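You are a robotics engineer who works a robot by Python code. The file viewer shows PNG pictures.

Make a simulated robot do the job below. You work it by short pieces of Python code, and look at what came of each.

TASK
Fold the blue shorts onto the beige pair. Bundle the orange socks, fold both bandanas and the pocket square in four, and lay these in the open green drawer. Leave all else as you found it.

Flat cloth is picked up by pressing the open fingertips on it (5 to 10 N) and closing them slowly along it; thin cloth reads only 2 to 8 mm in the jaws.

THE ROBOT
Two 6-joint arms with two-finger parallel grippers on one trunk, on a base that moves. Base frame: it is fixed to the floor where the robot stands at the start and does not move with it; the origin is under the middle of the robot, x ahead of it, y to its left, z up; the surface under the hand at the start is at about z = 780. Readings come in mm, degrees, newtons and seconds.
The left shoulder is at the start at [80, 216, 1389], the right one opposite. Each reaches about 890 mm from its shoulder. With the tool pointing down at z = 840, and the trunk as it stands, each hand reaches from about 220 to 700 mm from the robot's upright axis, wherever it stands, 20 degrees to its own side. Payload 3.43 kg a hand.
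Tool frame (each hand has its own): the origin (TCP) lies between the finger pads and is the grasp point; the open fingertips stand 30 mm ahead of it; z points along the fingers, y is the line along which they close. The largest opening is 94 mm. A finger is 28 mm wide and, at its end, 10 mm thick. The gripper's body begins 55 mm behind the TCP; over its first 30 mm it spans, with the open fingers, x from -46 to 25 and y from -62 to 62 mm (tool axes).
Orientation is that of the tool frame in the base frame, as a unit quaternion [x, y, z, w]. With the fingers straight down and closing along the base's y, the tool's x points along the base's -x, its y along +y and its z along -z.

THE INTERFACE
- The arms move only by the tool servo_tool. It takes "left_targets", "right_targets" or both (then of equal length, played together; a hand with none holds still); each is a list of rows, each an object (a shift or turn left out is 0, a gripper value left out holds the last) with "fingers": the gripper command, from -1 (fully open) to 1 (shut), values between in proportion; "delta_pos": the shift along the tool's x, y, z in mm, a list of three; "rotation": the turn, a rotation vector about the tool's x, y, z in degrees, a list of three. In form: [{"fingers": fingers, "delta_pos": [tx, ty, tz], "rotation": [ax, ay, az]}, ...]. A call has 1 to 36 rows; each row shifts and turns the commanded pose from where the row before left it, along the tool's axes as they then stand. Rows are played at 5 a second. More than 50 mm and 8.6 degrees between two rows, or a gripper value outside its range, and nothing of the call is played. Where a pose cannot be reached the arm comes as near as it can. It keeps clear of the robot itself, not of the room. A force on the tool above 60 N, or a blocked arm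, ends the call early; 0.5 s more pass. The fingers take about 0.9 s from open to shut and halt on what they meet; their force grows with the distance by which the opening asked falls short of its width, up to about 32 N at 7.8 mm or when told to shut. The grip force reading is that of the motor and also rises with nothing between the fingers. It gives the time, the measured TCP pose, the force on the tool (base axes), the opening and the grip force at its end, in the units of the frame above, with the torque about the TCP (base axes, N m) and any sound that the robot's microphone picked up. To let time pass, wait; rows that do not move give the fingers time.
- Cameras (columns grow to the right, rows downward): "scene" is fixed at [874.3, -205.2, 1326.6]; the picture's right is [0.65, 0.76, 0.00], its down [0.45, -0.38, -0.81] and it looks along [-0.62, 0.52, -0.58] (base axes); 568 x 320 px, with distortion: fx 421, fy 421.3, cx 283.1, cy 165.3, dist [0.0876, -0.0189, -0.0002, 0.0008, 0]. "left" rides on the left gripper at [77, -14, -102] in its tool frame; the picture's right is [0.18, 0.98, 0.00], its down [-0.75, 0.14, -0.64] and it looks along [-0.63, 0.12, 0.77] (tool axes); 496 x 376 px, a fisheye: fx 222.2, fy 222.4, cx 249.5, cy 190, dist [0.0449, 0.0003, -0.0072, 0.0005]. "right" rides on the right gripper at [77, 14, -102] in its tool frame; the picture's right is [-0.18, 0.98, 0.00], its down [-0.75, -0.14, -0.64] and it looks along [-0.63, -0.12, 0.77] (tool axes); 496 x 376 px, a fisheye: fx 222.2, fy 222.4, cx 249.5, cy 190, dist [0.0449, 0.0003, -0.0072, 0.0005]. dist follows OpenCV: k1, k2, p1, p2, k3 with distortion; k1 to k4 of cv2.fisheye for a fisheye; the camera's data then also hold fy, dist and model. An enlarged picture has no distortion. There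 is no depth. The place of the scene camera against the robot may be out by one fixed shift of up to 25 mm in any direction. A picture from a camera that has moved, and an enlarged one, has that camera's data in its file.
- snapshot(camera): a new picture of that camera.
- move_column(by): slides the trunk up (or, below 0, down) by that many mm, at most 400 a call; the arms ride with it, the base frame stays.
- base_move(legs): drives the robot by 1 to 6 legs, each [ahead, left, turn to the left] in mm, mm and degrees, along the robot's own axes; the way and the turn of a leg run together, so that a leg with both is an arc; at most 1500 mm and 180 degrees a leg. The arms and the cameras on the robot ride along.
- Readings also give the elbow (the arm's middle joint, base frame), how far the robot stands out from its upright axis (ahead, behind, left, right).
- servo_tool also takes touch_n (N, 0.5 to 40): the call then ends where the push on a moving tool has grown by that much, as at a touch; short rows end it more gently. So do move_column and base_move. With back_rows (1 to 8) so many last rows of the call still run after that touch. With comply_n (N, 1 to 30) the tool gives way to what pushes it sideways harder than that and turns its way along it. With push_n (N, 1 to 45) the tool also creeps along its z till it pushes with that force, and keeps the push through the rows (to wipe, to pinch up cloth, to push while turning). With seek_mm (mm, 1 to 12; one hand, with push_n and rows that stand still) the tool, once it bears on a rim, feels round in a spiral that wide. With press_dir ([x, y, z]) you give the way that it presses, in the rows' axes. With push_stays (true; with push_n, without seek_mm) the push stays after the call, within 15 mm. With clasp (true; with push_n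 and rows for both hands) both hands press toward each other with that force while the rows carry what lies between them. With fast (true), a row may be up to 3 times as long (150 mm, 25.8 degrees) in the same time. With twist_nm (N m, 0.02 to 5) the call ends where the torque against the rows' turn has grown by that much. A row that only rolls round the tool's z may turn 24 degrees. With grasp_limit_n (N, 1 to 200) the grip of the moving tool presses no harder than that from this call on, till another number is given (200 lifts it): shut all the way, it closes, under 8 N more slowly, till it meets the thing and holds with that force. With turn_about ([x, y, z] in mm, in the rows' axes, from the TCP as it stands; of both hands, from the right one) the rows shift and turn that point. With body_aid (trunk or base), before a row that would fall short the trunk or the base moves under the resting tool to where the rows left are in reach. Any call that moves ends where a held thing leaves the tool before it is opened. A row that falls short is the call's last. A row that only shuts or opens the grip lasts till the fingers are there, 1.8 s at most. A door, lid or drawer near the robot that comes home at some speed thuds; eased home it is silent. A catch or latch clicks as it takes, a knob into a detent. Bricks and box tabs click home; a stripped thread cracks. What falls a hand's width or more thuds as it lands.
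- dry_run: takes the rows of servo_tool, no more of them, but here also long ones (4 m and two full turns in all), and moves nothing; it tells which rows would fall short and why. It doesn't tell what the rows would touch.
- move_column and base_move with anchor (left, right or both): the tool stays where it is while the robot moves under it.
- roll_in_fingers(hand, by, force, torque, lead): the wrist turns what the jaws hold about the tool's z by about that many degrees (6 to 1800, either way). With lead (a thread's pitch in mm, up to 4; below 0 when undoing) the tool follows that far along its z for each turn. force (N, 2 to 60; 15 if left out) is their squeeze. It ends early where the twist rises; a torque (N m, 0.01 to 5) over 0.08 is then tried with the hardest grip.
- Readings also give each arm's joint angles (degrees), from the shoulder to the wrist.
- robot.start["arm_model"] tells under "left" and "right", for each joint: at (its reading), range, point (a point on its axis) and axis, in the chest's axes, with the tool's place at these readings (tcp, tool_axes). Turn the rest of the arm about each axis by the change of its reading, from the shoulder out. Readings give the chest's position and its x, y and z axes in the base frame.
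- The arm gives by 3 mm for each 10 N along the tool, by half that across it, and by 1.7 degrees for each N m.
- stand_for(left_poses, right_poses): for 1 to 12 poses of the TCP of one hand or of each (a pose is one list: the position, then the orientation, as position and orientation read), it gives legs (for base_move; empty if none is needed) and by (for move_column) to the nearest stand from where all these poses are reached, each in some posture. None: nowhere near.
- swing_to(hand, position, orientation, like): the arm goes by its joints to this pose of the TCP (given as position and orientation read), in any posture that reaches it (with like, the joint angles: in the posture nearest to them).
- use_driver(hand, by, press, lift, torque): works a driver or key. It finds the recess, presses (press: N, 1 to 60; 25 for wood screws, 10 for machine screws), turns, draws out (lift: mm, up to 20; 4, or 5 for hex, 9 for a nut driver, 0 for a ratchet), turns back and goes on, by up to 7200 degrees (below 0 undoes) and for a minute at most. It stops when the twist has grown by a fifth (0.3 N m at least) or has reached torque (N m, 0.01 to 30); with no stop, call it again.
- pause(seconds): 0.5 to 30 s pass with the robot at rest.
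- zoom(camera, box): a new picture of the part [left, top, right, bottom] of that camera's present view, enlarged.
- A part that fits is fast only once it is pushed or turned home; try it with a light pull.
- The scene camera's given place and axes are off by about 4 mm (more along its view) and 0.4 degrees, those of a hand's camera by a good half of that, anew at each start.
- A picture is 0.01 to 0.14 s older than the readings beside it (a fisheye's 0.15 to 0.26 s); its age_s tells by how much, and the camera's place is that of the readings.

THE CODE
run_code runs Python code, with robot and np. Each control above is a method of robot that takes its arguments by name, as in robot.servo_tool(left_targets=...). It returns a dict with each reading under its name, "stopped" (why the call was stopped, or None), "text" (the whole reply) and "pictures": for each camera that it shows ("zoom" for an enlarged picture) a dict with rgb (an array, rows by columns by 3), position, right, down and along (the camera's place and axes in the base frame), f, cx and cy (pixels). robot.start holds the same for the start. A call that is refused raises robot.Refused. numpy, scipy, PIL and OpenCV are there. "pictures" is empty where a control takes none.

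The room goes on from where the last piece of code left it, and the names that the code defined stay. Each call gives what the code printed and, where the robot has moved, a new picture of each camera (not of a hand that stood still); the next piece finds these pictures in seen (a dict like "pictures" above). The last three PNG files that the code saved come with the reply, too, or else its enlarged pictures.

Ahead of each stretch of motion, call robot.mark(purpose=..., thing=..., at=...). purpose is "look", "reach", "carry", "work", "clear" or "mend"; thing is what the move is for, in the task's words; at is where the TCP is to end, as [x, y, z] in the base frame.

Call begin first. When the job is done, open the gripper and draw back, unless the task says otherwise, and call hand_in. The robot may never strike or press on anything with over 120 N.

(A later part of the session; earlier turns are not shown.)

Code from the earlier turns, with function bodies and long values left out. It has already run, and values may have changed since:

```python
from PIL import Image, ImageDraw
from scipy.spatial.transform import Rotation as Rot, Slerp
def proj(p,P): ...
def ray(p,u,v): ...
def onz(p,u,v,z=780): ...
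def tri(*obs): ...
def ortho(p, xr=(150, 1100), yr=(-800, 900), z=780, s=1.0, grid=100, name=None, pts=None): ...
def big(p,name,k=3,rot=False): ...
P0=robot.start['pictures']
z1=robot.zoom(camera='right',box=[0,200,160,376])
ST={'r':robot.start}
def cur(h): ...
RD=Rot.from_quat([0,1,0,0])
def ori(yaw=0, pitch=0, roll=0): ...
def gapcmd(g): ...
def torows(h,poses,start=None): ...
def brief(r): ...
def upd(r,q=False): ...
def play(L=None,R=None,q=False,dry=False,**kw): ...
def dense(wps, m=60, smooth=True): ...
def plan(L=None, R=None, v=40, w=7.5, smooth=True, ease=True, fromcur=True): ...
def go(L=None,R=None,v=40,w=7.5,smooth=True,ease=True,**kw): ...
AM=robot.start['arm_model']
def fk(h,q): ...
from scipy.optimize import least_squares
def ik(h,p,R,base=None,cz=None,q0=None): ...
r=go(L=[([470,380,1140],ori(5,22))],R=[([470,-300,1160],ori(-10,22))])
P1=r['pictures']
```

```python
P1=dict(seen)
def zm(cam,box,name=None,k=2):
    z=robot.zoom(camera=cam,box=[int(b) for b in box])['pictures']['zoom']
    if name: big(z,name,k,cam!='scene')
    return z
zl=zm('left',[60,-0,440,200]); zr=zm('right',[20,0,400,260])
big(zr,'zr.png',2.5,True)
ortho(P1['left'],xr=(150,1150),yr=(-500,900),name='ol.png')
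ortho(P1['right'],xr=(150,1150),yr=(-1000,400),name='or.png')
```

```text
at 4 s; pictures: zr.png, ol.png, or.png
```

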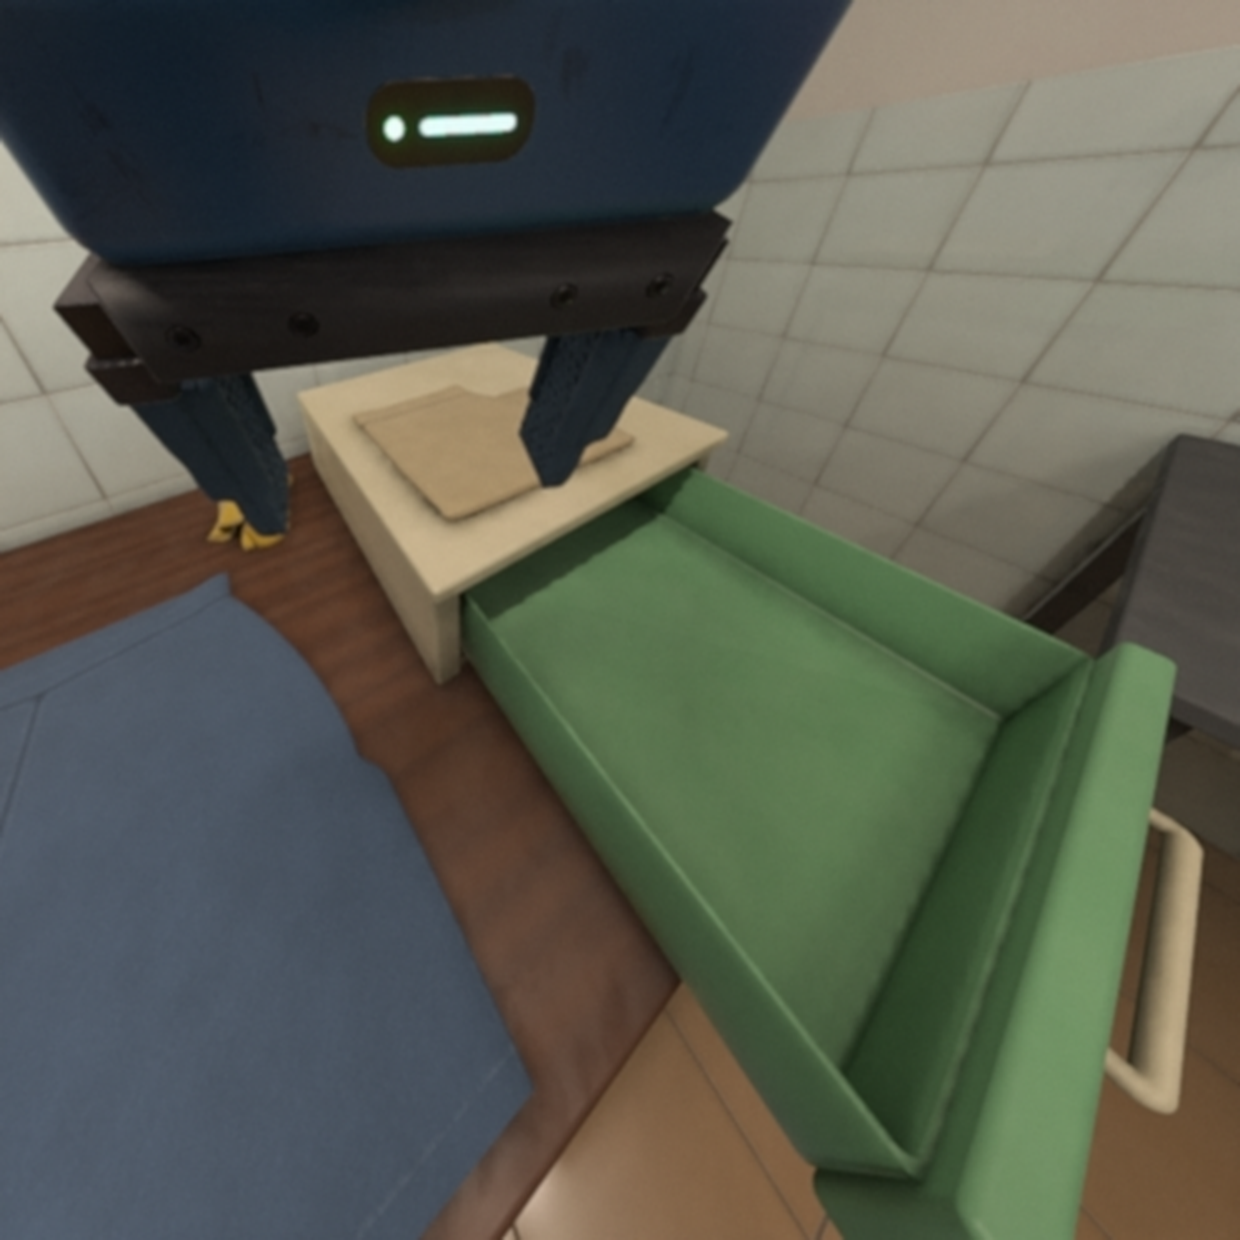

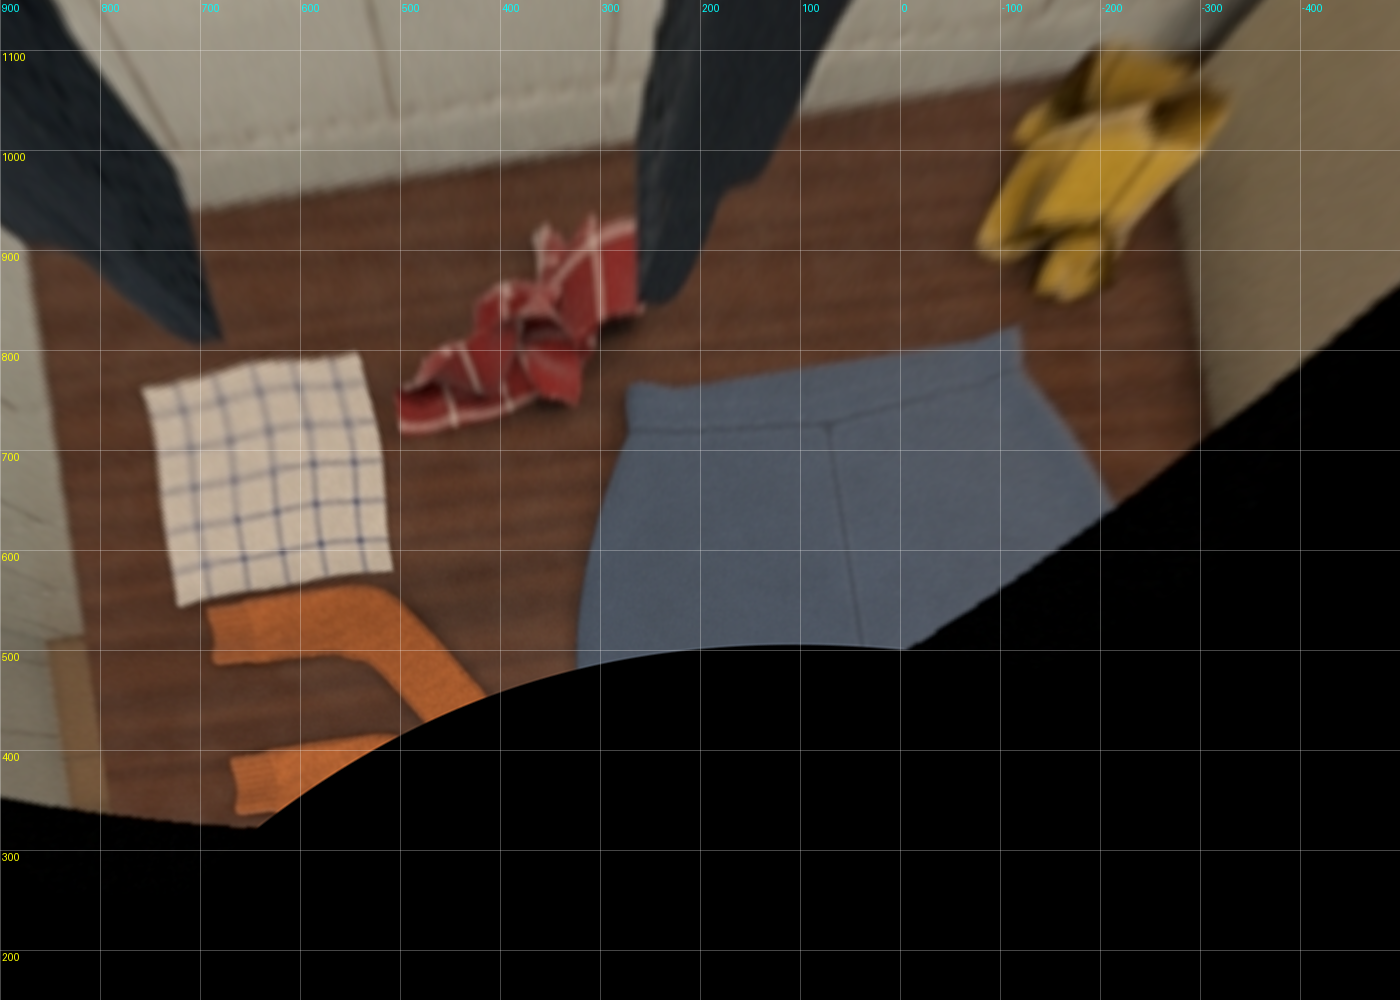

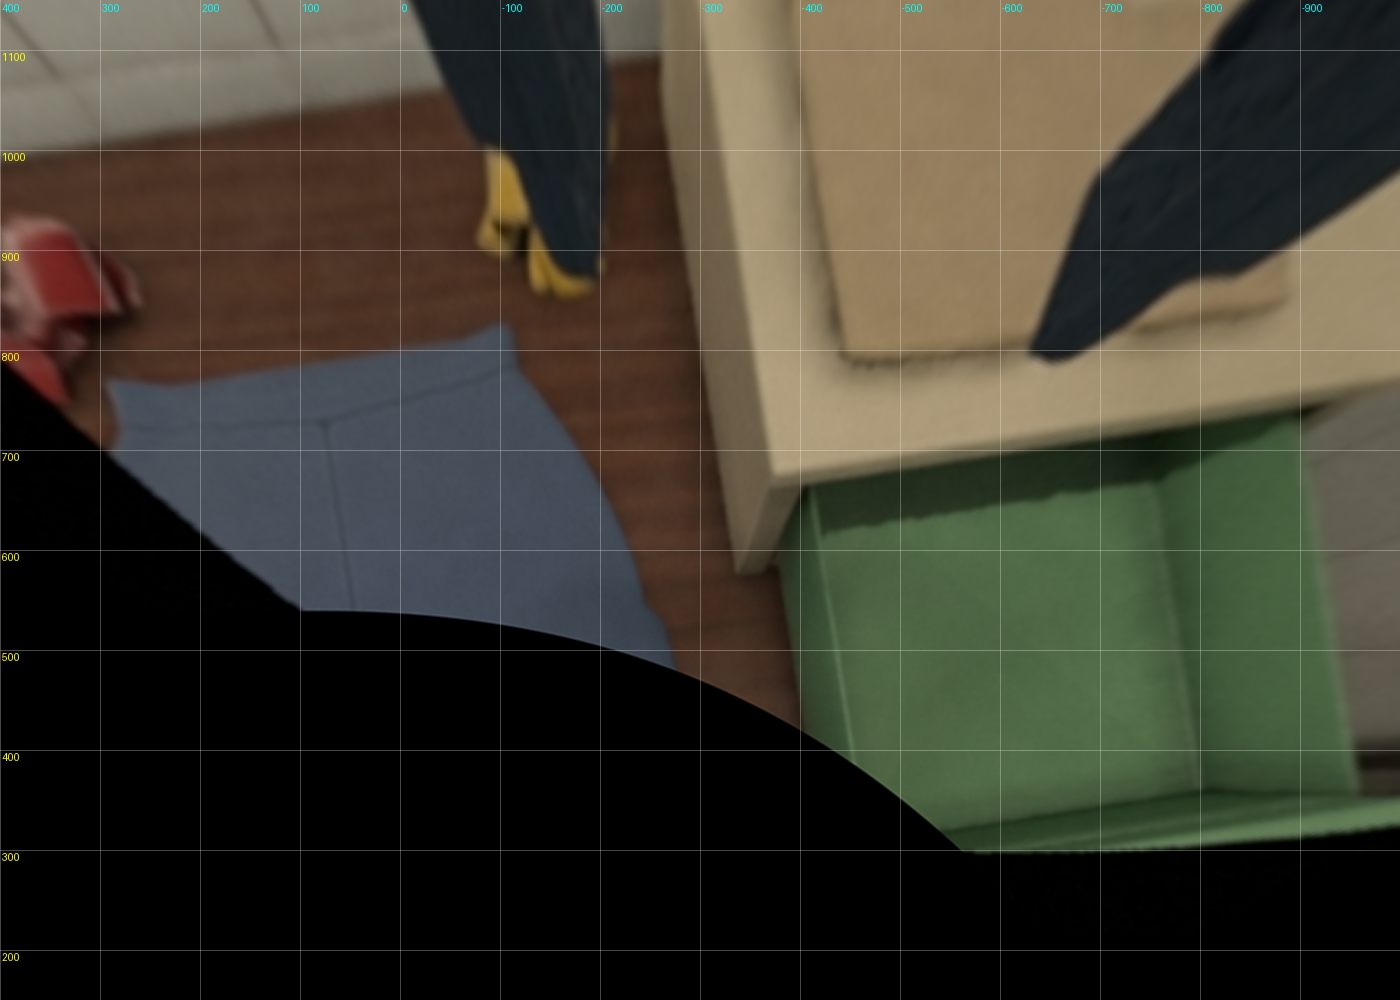

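```python
def zomap(cam,pic,c,half,name=None,k=2,z=780):
    # zoom around a world point
    pts=np.array([[c[0]+a*half,c[1]+b*half,c[2] if len(c)>2 else z] for a in(-1,0,1) for b in(-1,0,1)])
    uv,_=proj(pic,pts); H,W=pic['rgb'].shape[:2]
    lo=np.maximum(uv.min(0),0); hi=np.minimum(uv.max(0),[W,H])
    return zm(cam,[lo[0],lo[1],hi[0],hi[1]],name,k)
zA=zm('right',[90,45,325,240]); big(zA,'zA.png',2.5)
big(zr,'zr_.png',2.5)
big(z1['pictures']['zoom'],'z1_.png',2.5)
```

```text
at 4 s; pictures: zA.png, zr_.png, z1_.png
```

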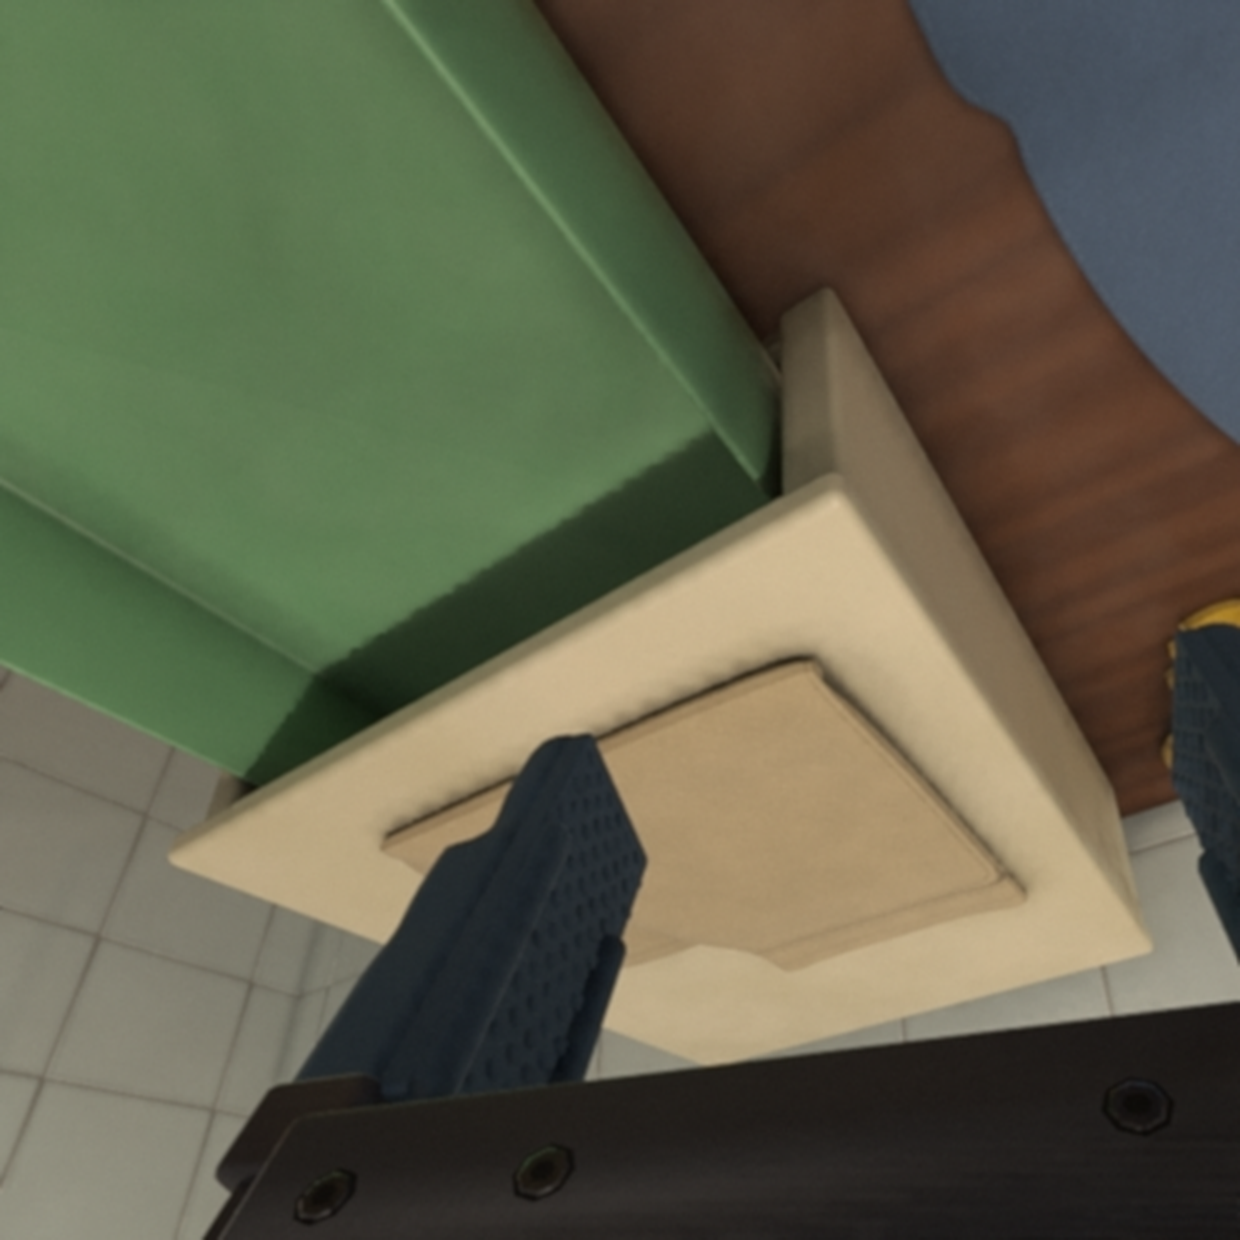

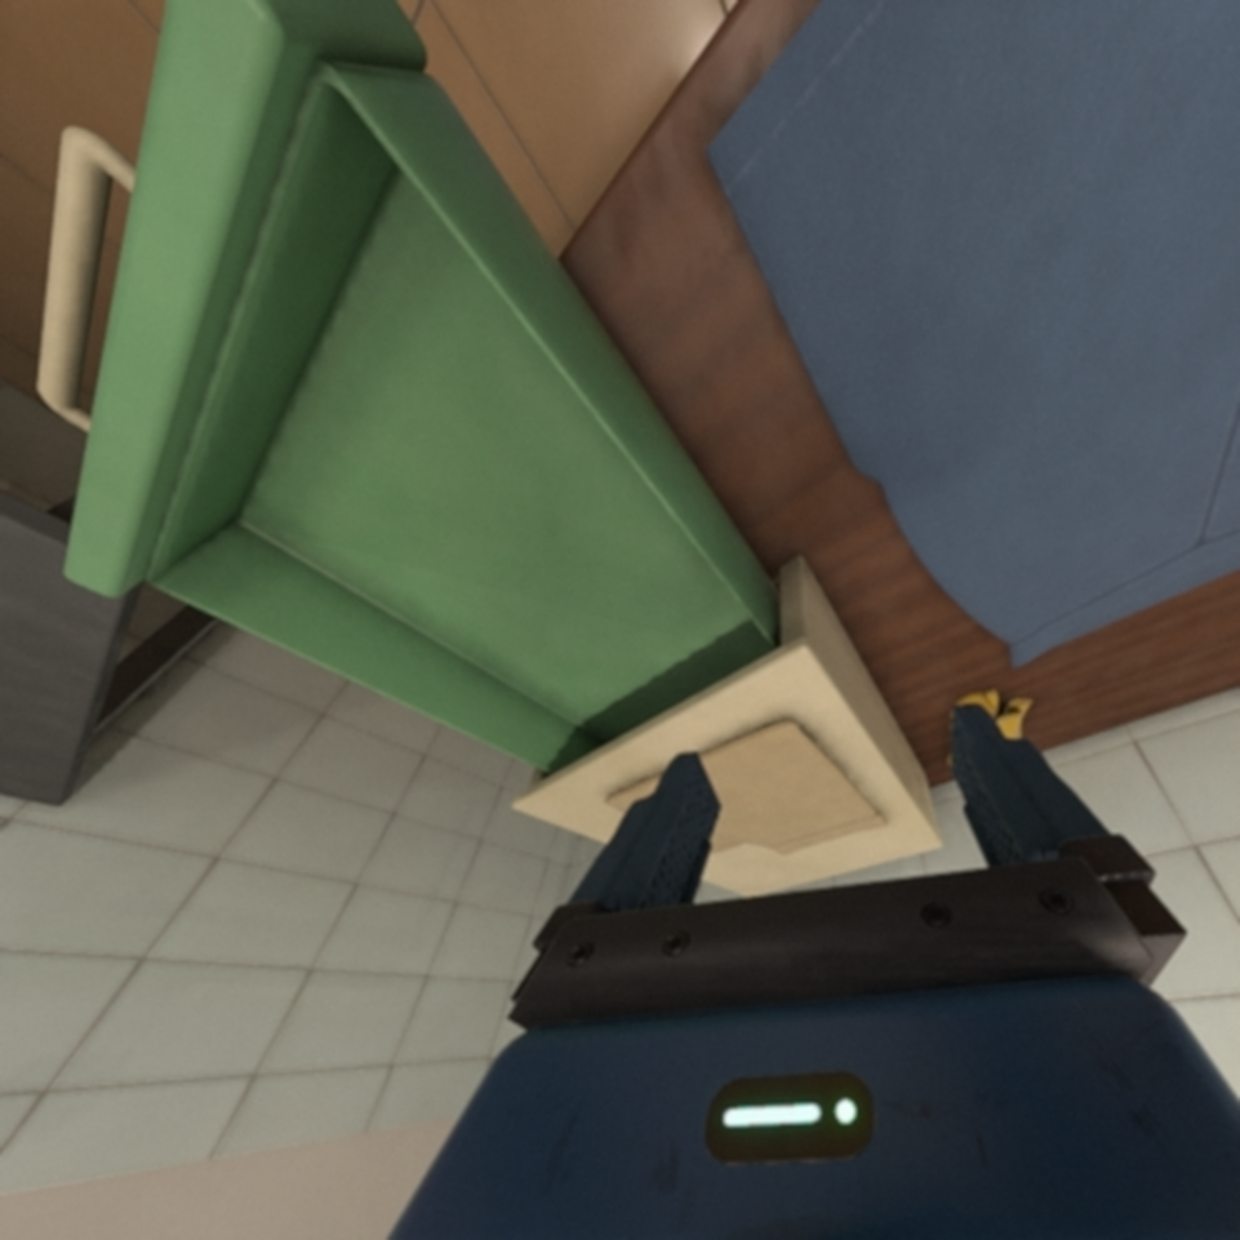

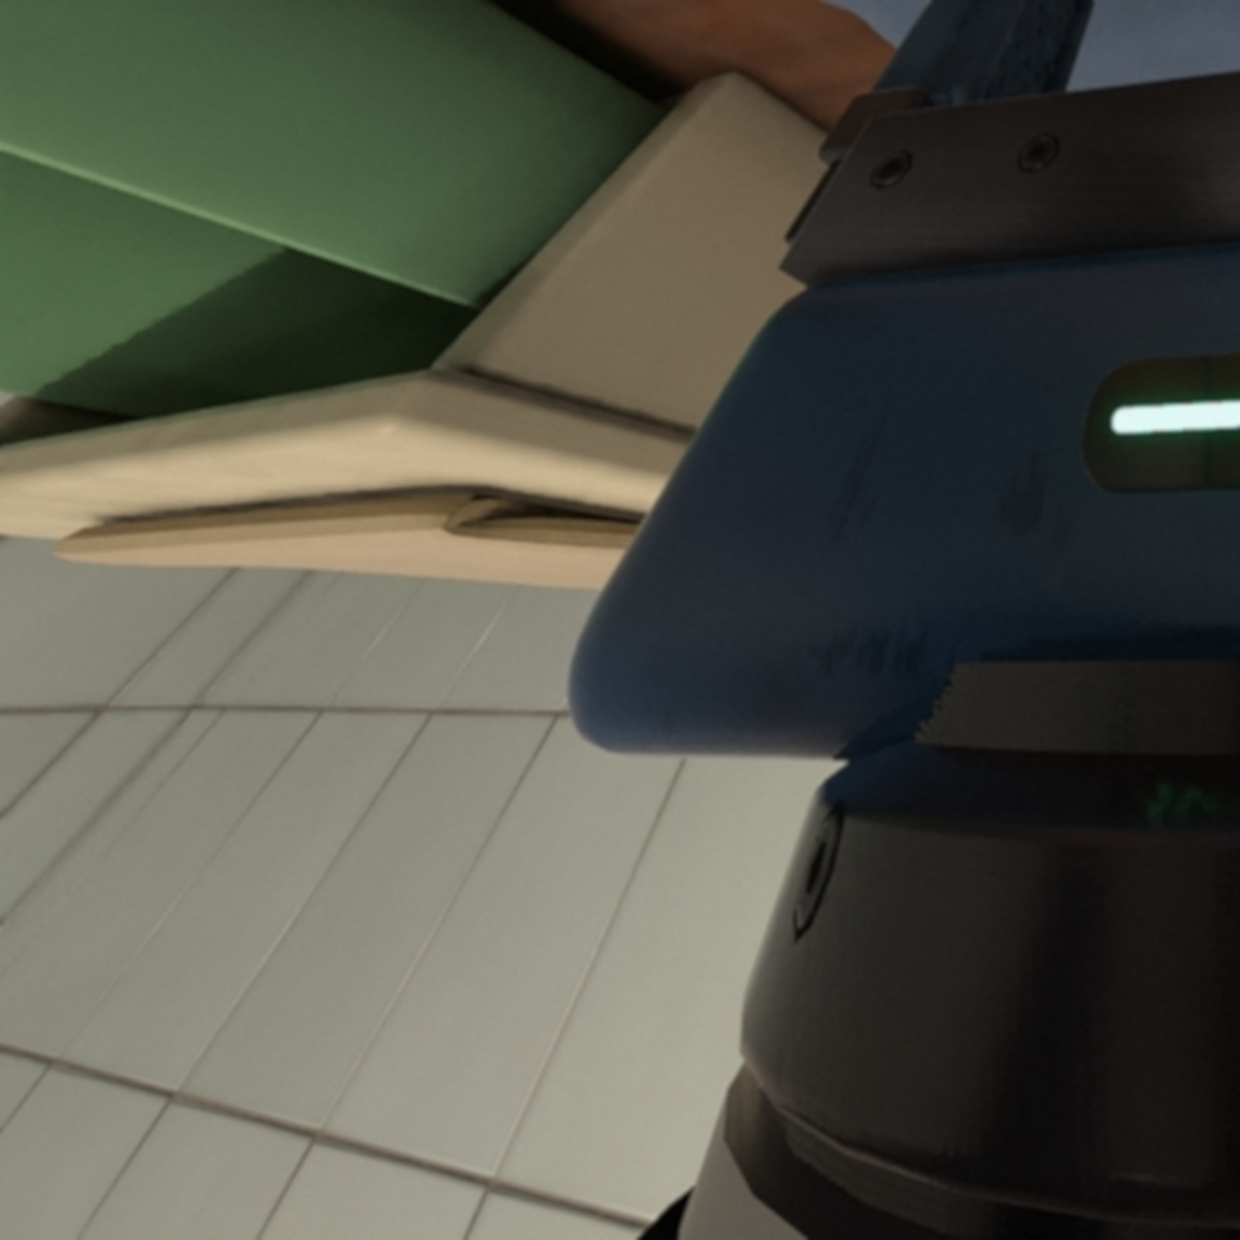

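```python
Z1=z1['pictures']['zoom']
def K(p,u,v,k=2.5): return (p,(u+.5)/k-.5,(v+.5)/k-.5)
print('top corner',tri(K(zA,835,503),K(Z1,387,428)))
print('bottom corner',tri(K(zA,828,288),K(Z1,730,72)))
print('beige near-left',tri(K(zA,812,672),K(Z1,452,530)))
print('beige near-right',tri(K(zA,385,848),K(Z1,57,550)))
print('shorts hem R',tri(K(zr,709,152),(P0['right'],65/3,319/3)))
YAW=8.5
RT=Rot.from_euler('z',YAW,degrees=True)
def W(u,v,z): return RT.apply([u,v,z])
def T(p): return RT.inv().apply(np.asarray(p,float)).round(1)
def orthoT(p,ur=(200,1150),vr=(-950,900),z=780,s=1.0,grid=100,name=None,pts=None):
    q=dict(p)
    for k in('position','right','down','along'): q[k]=RT.inv().apply(p[k])
    return ortho(q,ur,vr,z,s,grid,name,pts)
```

```text
top corner (array([ 565.6, -337.6,  942.6]), array([0.8, 0.8]))
bottom corner (array([ 571. , -336.6,  787.3]), array([1.8, 1.8]))
beige near-left (array([ 629.1, -374.3,  958.1]), array([0.7, 0.7]))
beige near-right (array([ 658.5, -639.8,  956.5]), array([0.7, 0.7]))
shorts hem R (array([ 361.5, -303. ,  788.6]), array([0.9, 0.9]))
at 4 s; pictures: none, as the robot has not moved
```

```python
orthoT(zA,(450,1100),(-950,-300),z=950,s=1.6,grid=50,name='a.png')
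orthoT(zr,(100,700),(-950,-250),z=905,s=1.6,grid=50,name='b.png')
# table mosaic
def masked(p,ur,vr,z,s):
    return np.array(orthoT(p,ur,vr,z,s,grid=0))
ur=(200,1100);vr=(-450,850)
A=masked(P1['scene'],ur,vr,786,1.2); B=masked(zl,ur,vr,786,1.2); C=masked(zr,ur,vr,786,1.2)
M=A.copy(); m=M.sum(2)==0
cols=np.arange(M.shape[1])[None,:]>(850+50)*1.2
M[m&~cols]=B[m&~cols]; M[m&cols]=C[m&cols]
im=Image.fromarray(M); d=ImageDraw.Draw(im,'RGBA')
for x in range(200,1101,100): d.line([(0,(1100-x)*1.2),(im.width,(1100-x)*1.2)],fill=(255,255,255,70)); d.text((2,(1100-x)*1.2),str(x),fill='yellow')
for y in range(-400,851,100): d.line([((850-y)*1.2,0),((850-y)*1.2,im.height)],fill=(255,255,255,70)); d.text(((850-y)*1.2+2,12),str(y),fill='cyan')
im.save('c.png')
```

```text
at 4 s; pictures: a.png, b.png, c.png
```

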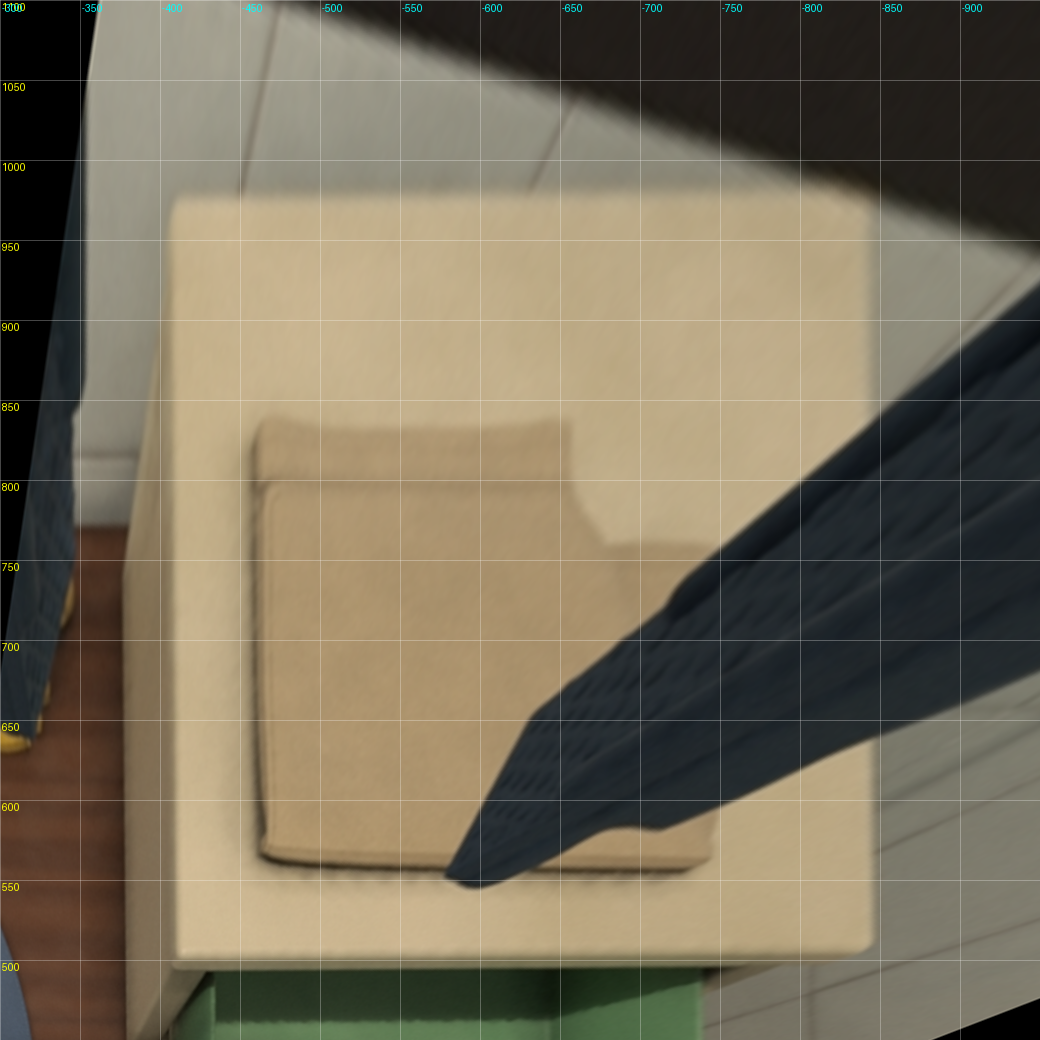

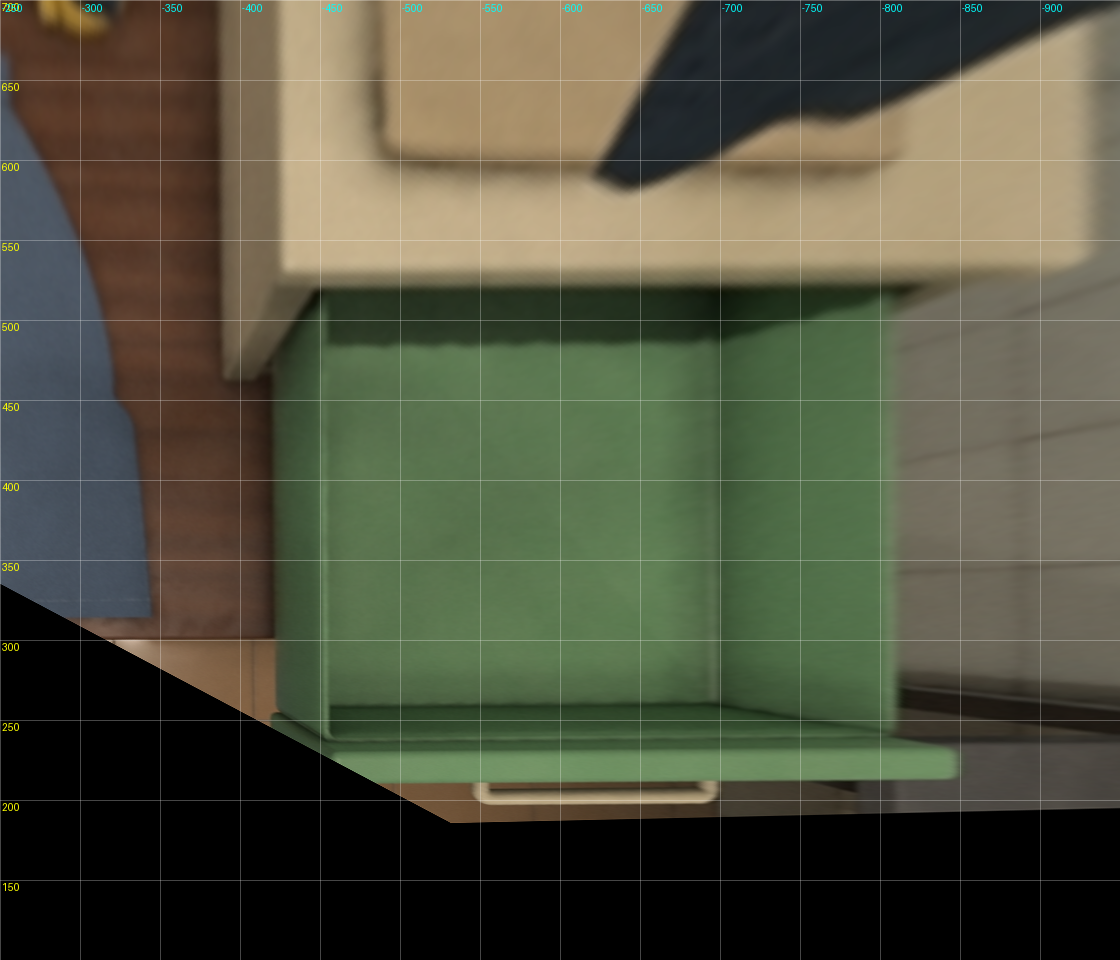

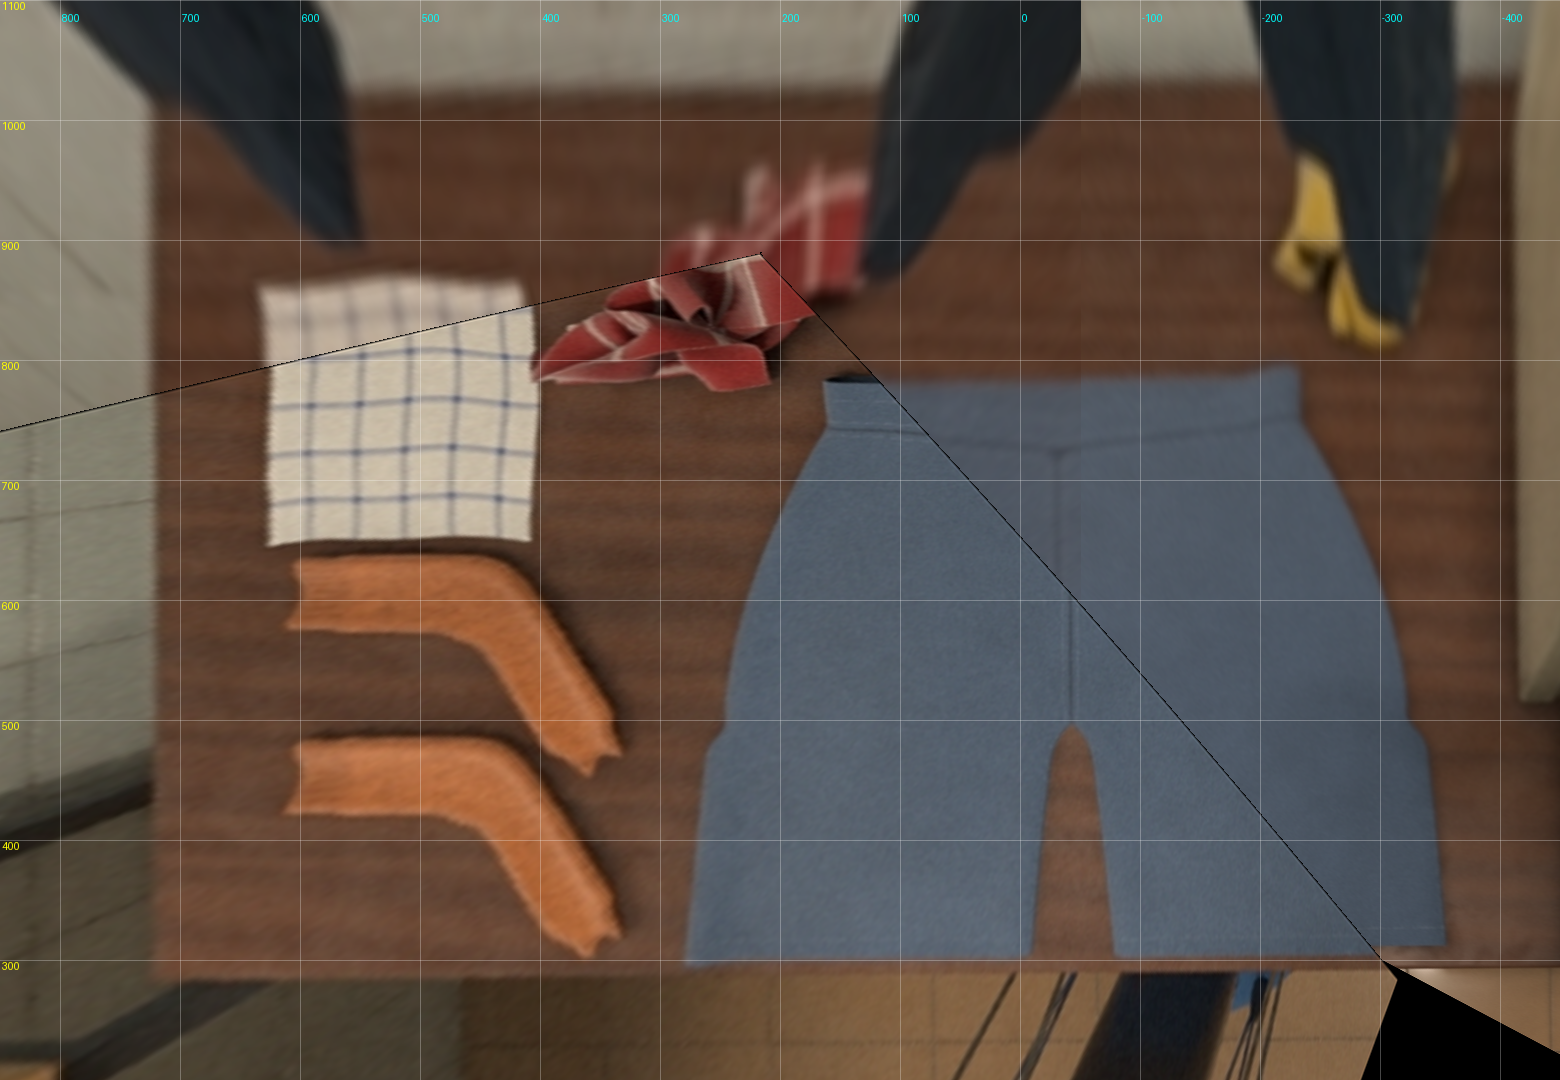

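```python
zs=zm('scene',[0,0,260,320]); 
im=Image.fromarray(zs['rgb']); im=Image.fromarray((255*(np.array(im)/255.)**0.6).astype('u1')).resize((im.width*2,im.height*2),Image.LANCZOS)
d=ImageDraw.Draw(im)
for z in(200,400,600,780,1000):
    for rad,col in((100,'yellow'),(200,'red')):
        a=np.linspace(0,2*np.pi,60); uv,_=proj(zs,np.c_[rad*np.cos(a),rad*np.sin(a),np.full(60,z)])
        if z in(780,): d.line([tuple(2*x) for x in uv],fill=col)
    uv,_=proj(zs,[[0,0,z]]); d.text(tuple(2*uv[0]),f'+{z}',fill='cyan')
im.save('a.png')
zb=zm('left',[60,0,430,120]); big(zb,'b.png',2,True)
for name,L,R in(('a',[list(W(330,255,810))+[0,1,0,0]],[list(W(765,145,810))+[0,1,0,0]]),):
    print(robot.stand_for(left_poses=[[float(x) for x in l] for l in L],right_poses=[[float(x) for x in l] for l in R])['text'])
print(ST['r']['stands out'])
```

```text
legs: [[75.0, 75.0, 0.0], [0.0, 0.0, 60.0]]
by: -200.0
[500.0, 330.0, 440.0, 360.0]
at 4 s; pictures: scene, a.png, b.png
```

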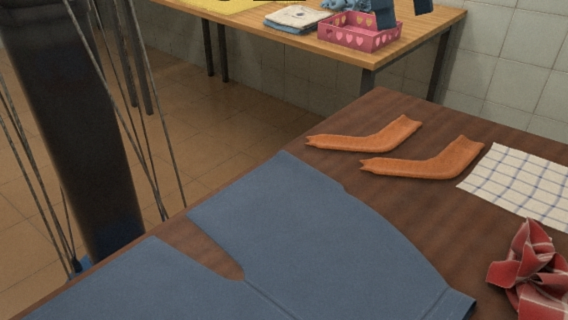

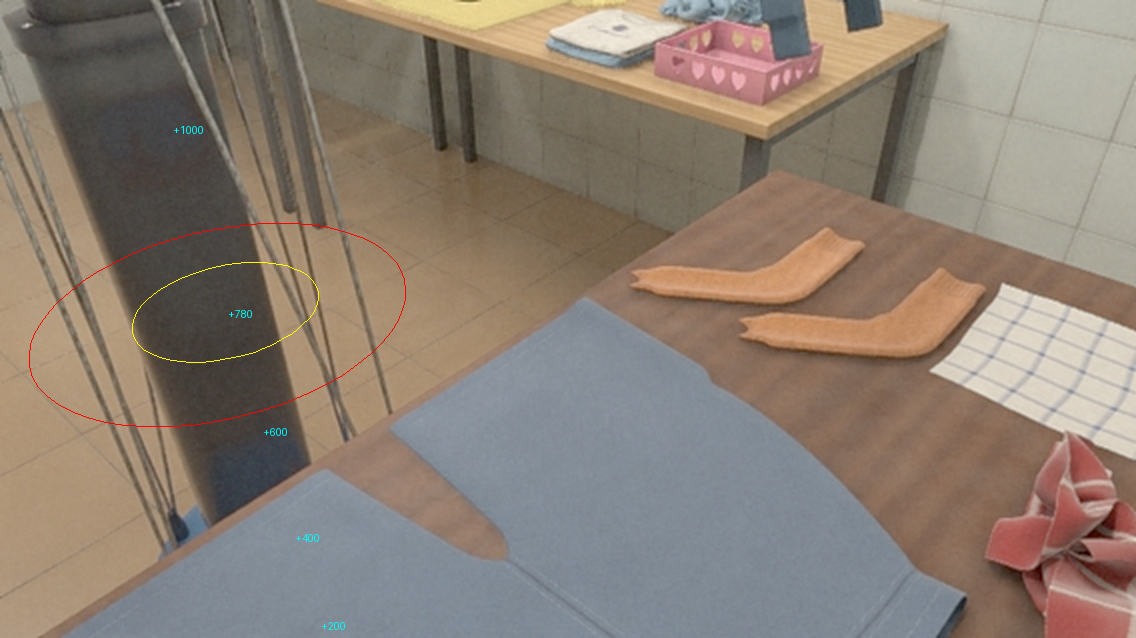

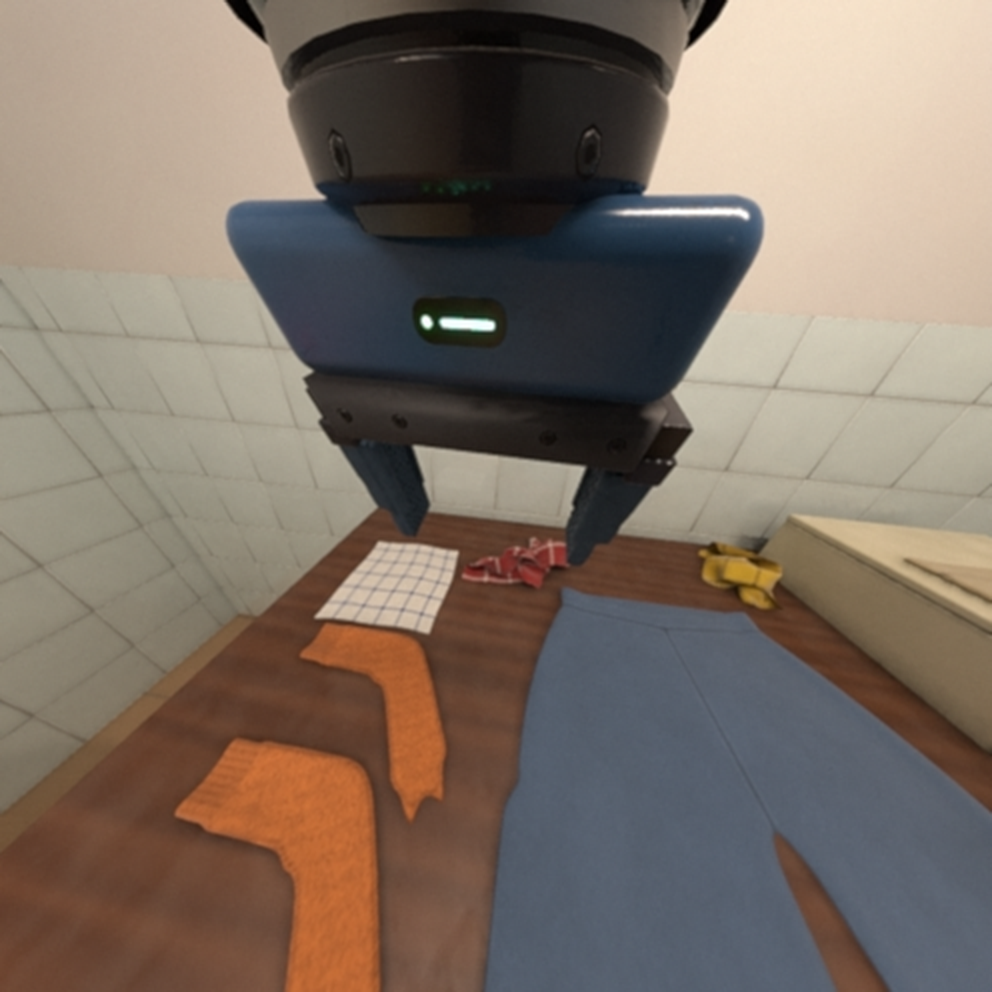

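```python
L1=364.3;L2=319.7;LW=205.0;OFF=np.radians(6.66)
def aik(h,p,Rm,b,cz):
    # all in table frame; b=(u,v,heading). returns joints(approx), points, margin violation
    c,s_=np.cos(np.radians(b[2])),np.sin(np.radians(b[2])); sy=215.6 if h=='left' else -215.6
    S=np.array([b[0]+c*80-s_*sy,b[1]+s_*80+c*sy,cz]); zt=Rm[:,2]; Wc=np.asarray(p,float)-LW*zt
    d=Wc-S; rh=np.hypot(d[0],d[1]); az=np.arctan2(d[1],d[0]); D=np.linalg.norm(d)
    vio=max(0,D-672); D=min(D,683)
    a1=np.arccos(np.clip((L1**2+D*D-L2**2)/(2*L1*D),-1,1)); ph=np.arctan2(rh,-d[2]); j2=ph-a1
    e=np.array([np.cos(az),np.sin(az),0]); E=S+L1*(np.sin(j2)*e-np.cos(j2)*np.array([0,0,1]))
    el=np.pi-np.arccos(np.clip((L1**2+L2**2-D*D)/(2*L1*L2),-1,1)); j4=el+OFF; fa=j2+j4
    f=np.sin(fa)*e-np.cos(fa)*np.array([0,0,1]); j6=np.degrees(np.arccos(np.clip(f@zt,-1,1)))
    j1=(np.degrees(az)-b[2]+180)%360-180
    vio+=3*max(0,j6-112)+3*max(0,abs(j1)-104)+3*max(0,np.degrees(j4)-144)
    cam=p+Rm@np.array([77,-14 if h=='left' else 14,-102])
    return dict(S=S,E=E,W=Wc,P=np.asarray(p,float),G=p-70*zt,C=cam,j=(j1,np.degrees(j2),np.degrees(j4),j6),vio=vio)
def balls(a):
    t=np.linspace(0,1,8)[:,None]
    pts=np.r_[a['S']+t*(a['E']-a['S']),a['E']+t*(a['W']-a['E']),a['W']+t[::2]*(a['G']-a['W']),[a['G'],a['C'],a['P']]]
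    rad=np.r_[[60]*8,[55]*8,[48]*4,[68,25,45]]
    return pts,rad
def clear(a,b_):
    p,r=balls(a);q,s=balls(b_); return (np.linalg.norm(p[:,None]-q[None],axis=2)-r[:,None]-s[None]).min()
def colclear(a,b):
    p,r=balls(a); p,r=p[6:],r[6:]; return (np.hypot(p[:,0]-b[0],p[:,1]-b[1])-r-110).min()
def foldpath(A,A2,H,n=7,tilt=30,yaw=0,pitch=0):
    o=[]
    for t in np.linspace(0,1,n):
        p=np.r_[np.array(A)+(np.array(A2)-np.array(A))*(1-np.cos(np.pi*t))/2,812+H*np.sin(np.pi*t)]
        o.append((p,ori(yaw,pitch,tilt*t).as_matrix()))
    return o
from scipy.optimize import differential_evolution
def score(x,hemhand,direc,ret=False,tilt=25):
    b=x[:3];cz=x[3]
    if direc>0: A,A2,B,B2=(345,255),(347,-338),(755,148),(762,-213)
    else: A2,A,B2,B=(345,255),(347,-338),(755,148),(762,-213)
    hp=foldpath(A,A2,190,tilt=tilt*direc);wp=foldpath(B,B2,120,tilt=tilt*direc)
    oh='left' if hemhand=='right' else 'right'; cl=[];vio=0
    for (p,R),(q,Q) in zip(hp,wp):
        a=aik(hemhand,p,R,b,cz);c=aik(oh,q,Q,b,cz); vio=max(vio,a['vio'],c['vio']); cl.append(min(clear(a,c),colclear(a,b)+30))
    if ret: return np.round(cl),vio
    return -min(cl)+5*vio
for hh in('left','right'):
  for dr in(1,-1):
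    so=differential_evolution(score,[(0,80),(-250,300),(-70,70),(1200,1500)],args=(hh,dr),maxiter=18,popsize=10,seed=1,polish=False)
    print(hh,dr,so.x.round(),score(so.x,hh,dr,True))
```

```text
left 1 [  74. -231.   70. 1394.] (array([ 146.,  106.,   62.,    9.,  -59., -106., -119.]), np.float64(27.835854249294712))
left -1 [  46. -124.   68. 1364.] (array([-103., -101.,  -68.,  -18.,   61.,  105.,  141.]), np.float64(33.337688442229364))
right 1 [  75.   24.  -62. 1391.] (array([-109., -105.,  -64.,   -6.,   62.,   98.,  125.]), np.float64(27.537881830234937))
right -1 [  73.  142.  -67. 1396.] (array([ 143.,  106.,   64.,   11.,  -62., -104., -117.]), np.float64(28.767105679748298))
at 4 s; pictures: none, as the robot has not moved
```

```python
BOX=[((195,-850,780),(510,-422,938)),((170,-720,830),(200,-540,890)),((500,-850,780),(985,-408,950))]
def boxclear(p,r):
    o=1e9
    for lo,hi in BOX:
        d=np.linalg.norm(np.maximum(0,np.maximum(np.array(lo)-p,p-np.array(hi))),axis=1)-r; o=min(o,d.min())
    return o
def score2(x,hemhand,direc,ret=False):
    u,v0,hd,cz,D,pw=x
    if direc>0: A,A2,B,B2=(345,255),(347,-338),(755,148),(762,-213)
    else: A2,A,B2,B=(345,255),(347,-338),(755,148),(762,-213)
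    oh='left' if hemhand=='right' else 'right'; cl=[];vio=0
    ca=(A[1]+A2[1])/2;cb=(B[1]+B2[1])/2; tl=0 if direc>0 else 20
    st=[(A+(812,),B+(812,),0,0),((A[0],ca+direc*D/2,950),(B[0],cb+direc*D/2,890),0,0),((A[0],ca-direc*D/2,950),(B[0],cb-direc*D/2,890),1,0),(A2+(815,),B2+(815,),1,tl)]
    for p,q,k,t in st:
        b=(u,v0-direc*D*k,hd)
        a=aik(hemhand,np.array(p,float),ori(0,0,t*direc).as_matrix(),b,cz);c=aik(oh,np.array(q,float),ori(0,pw,t*direc).as_matrix(),b,cz)
        pa,ra=balls(a);pc,rc=balls(c)
        vio=max(vio,a['vio'],c['vio']); cl.append((clear(a,c),colclear(a,b)+30,boxclear(np.r_[pa[:18],pc[:18]],np.r_[ra[:18],rc[:18]])+20,boxclear(np.array([[b[0],b[1],860]]),150)+20))
    if ret: return np.round(cl),vio
    return -np.min(cl)+5*vio+0.02*D+0.3*pw
for hh in('left','right'):
  for dr in(1,-1):
    so=differential_evolution(score2,[(0,80),(-350,400),(-60,60),(1200,1500),(0,310),(0,12)],args=(hh,dr),maxiter=30,popsize=10,seed=1,polish=False)
    c,v=score2(so.x,hh,dr,True); print(hh,dr,so.x.round(),c.tolist(),round(v))
```

```text
left 1 [  50. -119.   59. 1415.  307.   11.] [[206.0, 98.0, 397.0, 206.0], [79.0, 55.0, 357.0, 206.0], [79.0, 55.0, 138.0, 15.0], [37.0, 11.0, 67.0, 15.0]] 0
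left -1 [  74. -331.   53. 1423.  307.   11.] [[4.0, -16.0, 65.0, 21.0], [44.0, 40.0, 137.0, 21.0], [44.0, 40.0, 378.0, 285.0], [213.0, 92.0, 458.0, 285.0]] 0
right 1 [  79.  393.  -60. 1419.  305.   11.] [[50.0, 29.0, 525.0, 693.0], [123.0, 68.0, 510.0, 693.0], [123.0, 68.0, 218.0, 393.0], [235.0, 115.0, 67.0, 393.0]] 0
right -1 [  74.   65.  -58. 1418.  306.   11.] [[230.0, 106.0, 65.0, 371.0], [112.0, 65.0, 218.0, 371.0], [112.0, 65.0, 510.0, 671.0], [12.0, -5.0, 585.0, 671.0]] 0
at 4 s; pictures: none, as the robot has not moved
```

```python
def PO(u,v,z,yaw=0,pitch=0,roll=0): return [float(x) for x in W(u,v,z)]+[float(x) for x in ori(YAW+yaw,pitch,roll).as_quat()]
for u in (800,900,1000):
  for v in (-250,250):
    r=robot.stand_for(left_poses=[PO(u,v+100,810)],right_poses=[PO(u,v-100,810)]); print(u,v,r['text'].replace('\n',' '))
print('wood table corner',T(onz(zs,768/2,125/2,750)),T(onz(zs,947/2,25/2,750)),T(onz(zs,320/2,0,750)))
print('gray',T(onz(zr,62/2.5,802/2.5,750)),T(onz(zr,135/2.5,590/2.5,750)))
print('base edge', [T(onz(P0['left'],u/3,v/3,200)) for u,v in((215,15),(300,58),(480,42),(620,5))])
```

```text
800 -250 legs: None by: None
800 250 legs: None by: None
900 -250 legs: None by: None
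900 250 legs: None by: None
1000 -250 legs: None by: None
1000 250 legs: None by: None
wood table corner [143.2 935.5 750. ] [ 140.3 1720.1  750. ] [-1127.2   891.3   750. ]
gray [  201.6 -1832.8   750. ] [  198.6 -1069.8   750. ]
base edge [array([ 115. , -308.1,  200. ]), array([ 207.4, -181.3,  200. ]), array([232.1,  54.4, 200. ]), array([204.3, 211.6, 200. ])]
at 4 s; pictures: scene
```

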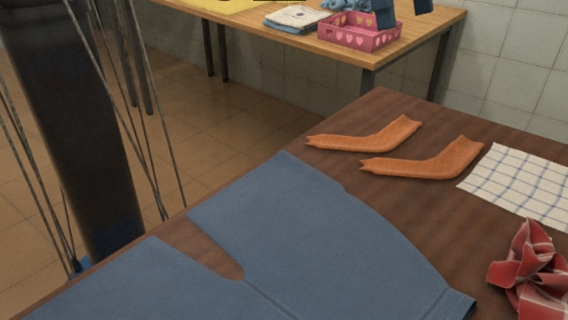

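```python
def legs2T(legs):
    x,y,h=ST['r']['robot x, y, heading']
    for a,l,t in legs or []:
        c,s_=np.cos(np.radians(h)),np.sin(np.radians(h)); x+=c*a-s_*l;y+=s_*a+c*l;h+=t
    p=T([x,y,0]); return (p[0],p[1],round(h-YAW,1))
for u in (680,720,750,775):
  for v in (0,):
    r=robot.stand_for(left_poses=[PO(u,v+150,810)],right_poses=[PO(u,v-150,810)]); print(u,v,r['text'].replace('\n',' '),legs2T(r['legs']))
for u in (800,850,900,950):
    r=robot.stand_for(left_poses=[PO(u,100,810)]); print('one',u,r['text'].replace('\n',' '),legs2T(r['legs']))
    r=robot.stand_for(right_poses=[PO(u,-250,810)]); print('oneR',u,r['text'].replace('\n',' '),legs2T(r['legs']))
```

```text
680 0 legs: [[150.0, 75.0, 0.0]] by: -200.0 (np.float64(159.6), np.float64(52.6), -8.4)
720 0 legs: [[150.0, 75.0, 0.0]] by: -200.0 (np.float64(159.6), np.float64(52.6), -8.4)
750 0 legs: [[150.0, -75.0, 0.0], [0.0, 0.0, 15.0]] by: -300.0 (np.float64(137.7), np.float64(-95.8), 6.6)
775 0 legs: [[150.0, 0.0, 0.0], [0.0, 0.0, 15.0]] by: -300.0 (np.float64(148.6), np.float64(-21.6), 6.6)
one 800 legs: [[75.0, 75.0, 0.0], [0.0, 0.0, -30.0]] by: -300.0 (np.float64(85.4), np.float64(63.5), -38.4)
oneR 800 legs: [[150.0, 75.0, 0.0], [0.0, 0.0, 15.0]] by: -300.0 (np.float64(159.6), np.float64(52.6), 6.6)
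one 850 legs: [[150.0, -75.0, 0.0], [0.0, 0.0, -15.0]] by: -300.0 (np.float64(137.7), np.float64(-95.8), -23.4)
oneR 850 legs: [[150.0, -225.0, 0.0], [0.0, 0.0, 60.0]] by: -300.0 (np.float64(115.8), np.float64(-244.2), 51.6)
one 900 legs: [[150.0, -75.0, 0.0], [0.0, 0.0, -60.0]] by: -300.0 (np.float64(137.7), np.float64(-95.8), -68.4)
oneR 900 legs: [[150.0, -150.0, 0.0], [0.0, 0.0, 60.0]] by: -300.0 (np.float64(126.7), np.float64(-170.0), 51.6)
one 950 legs: [[150.0, -75.0, 0.0], [0.0, 0.0, -60.0]] by: -400.0 (np.float64(137.7), np.float64(-95.8), -68.4)
oneR 950 legs: None by: None (np.float64(0.2), np.float64(0.3), -8.4)
at 4 s; pictures: scene
```

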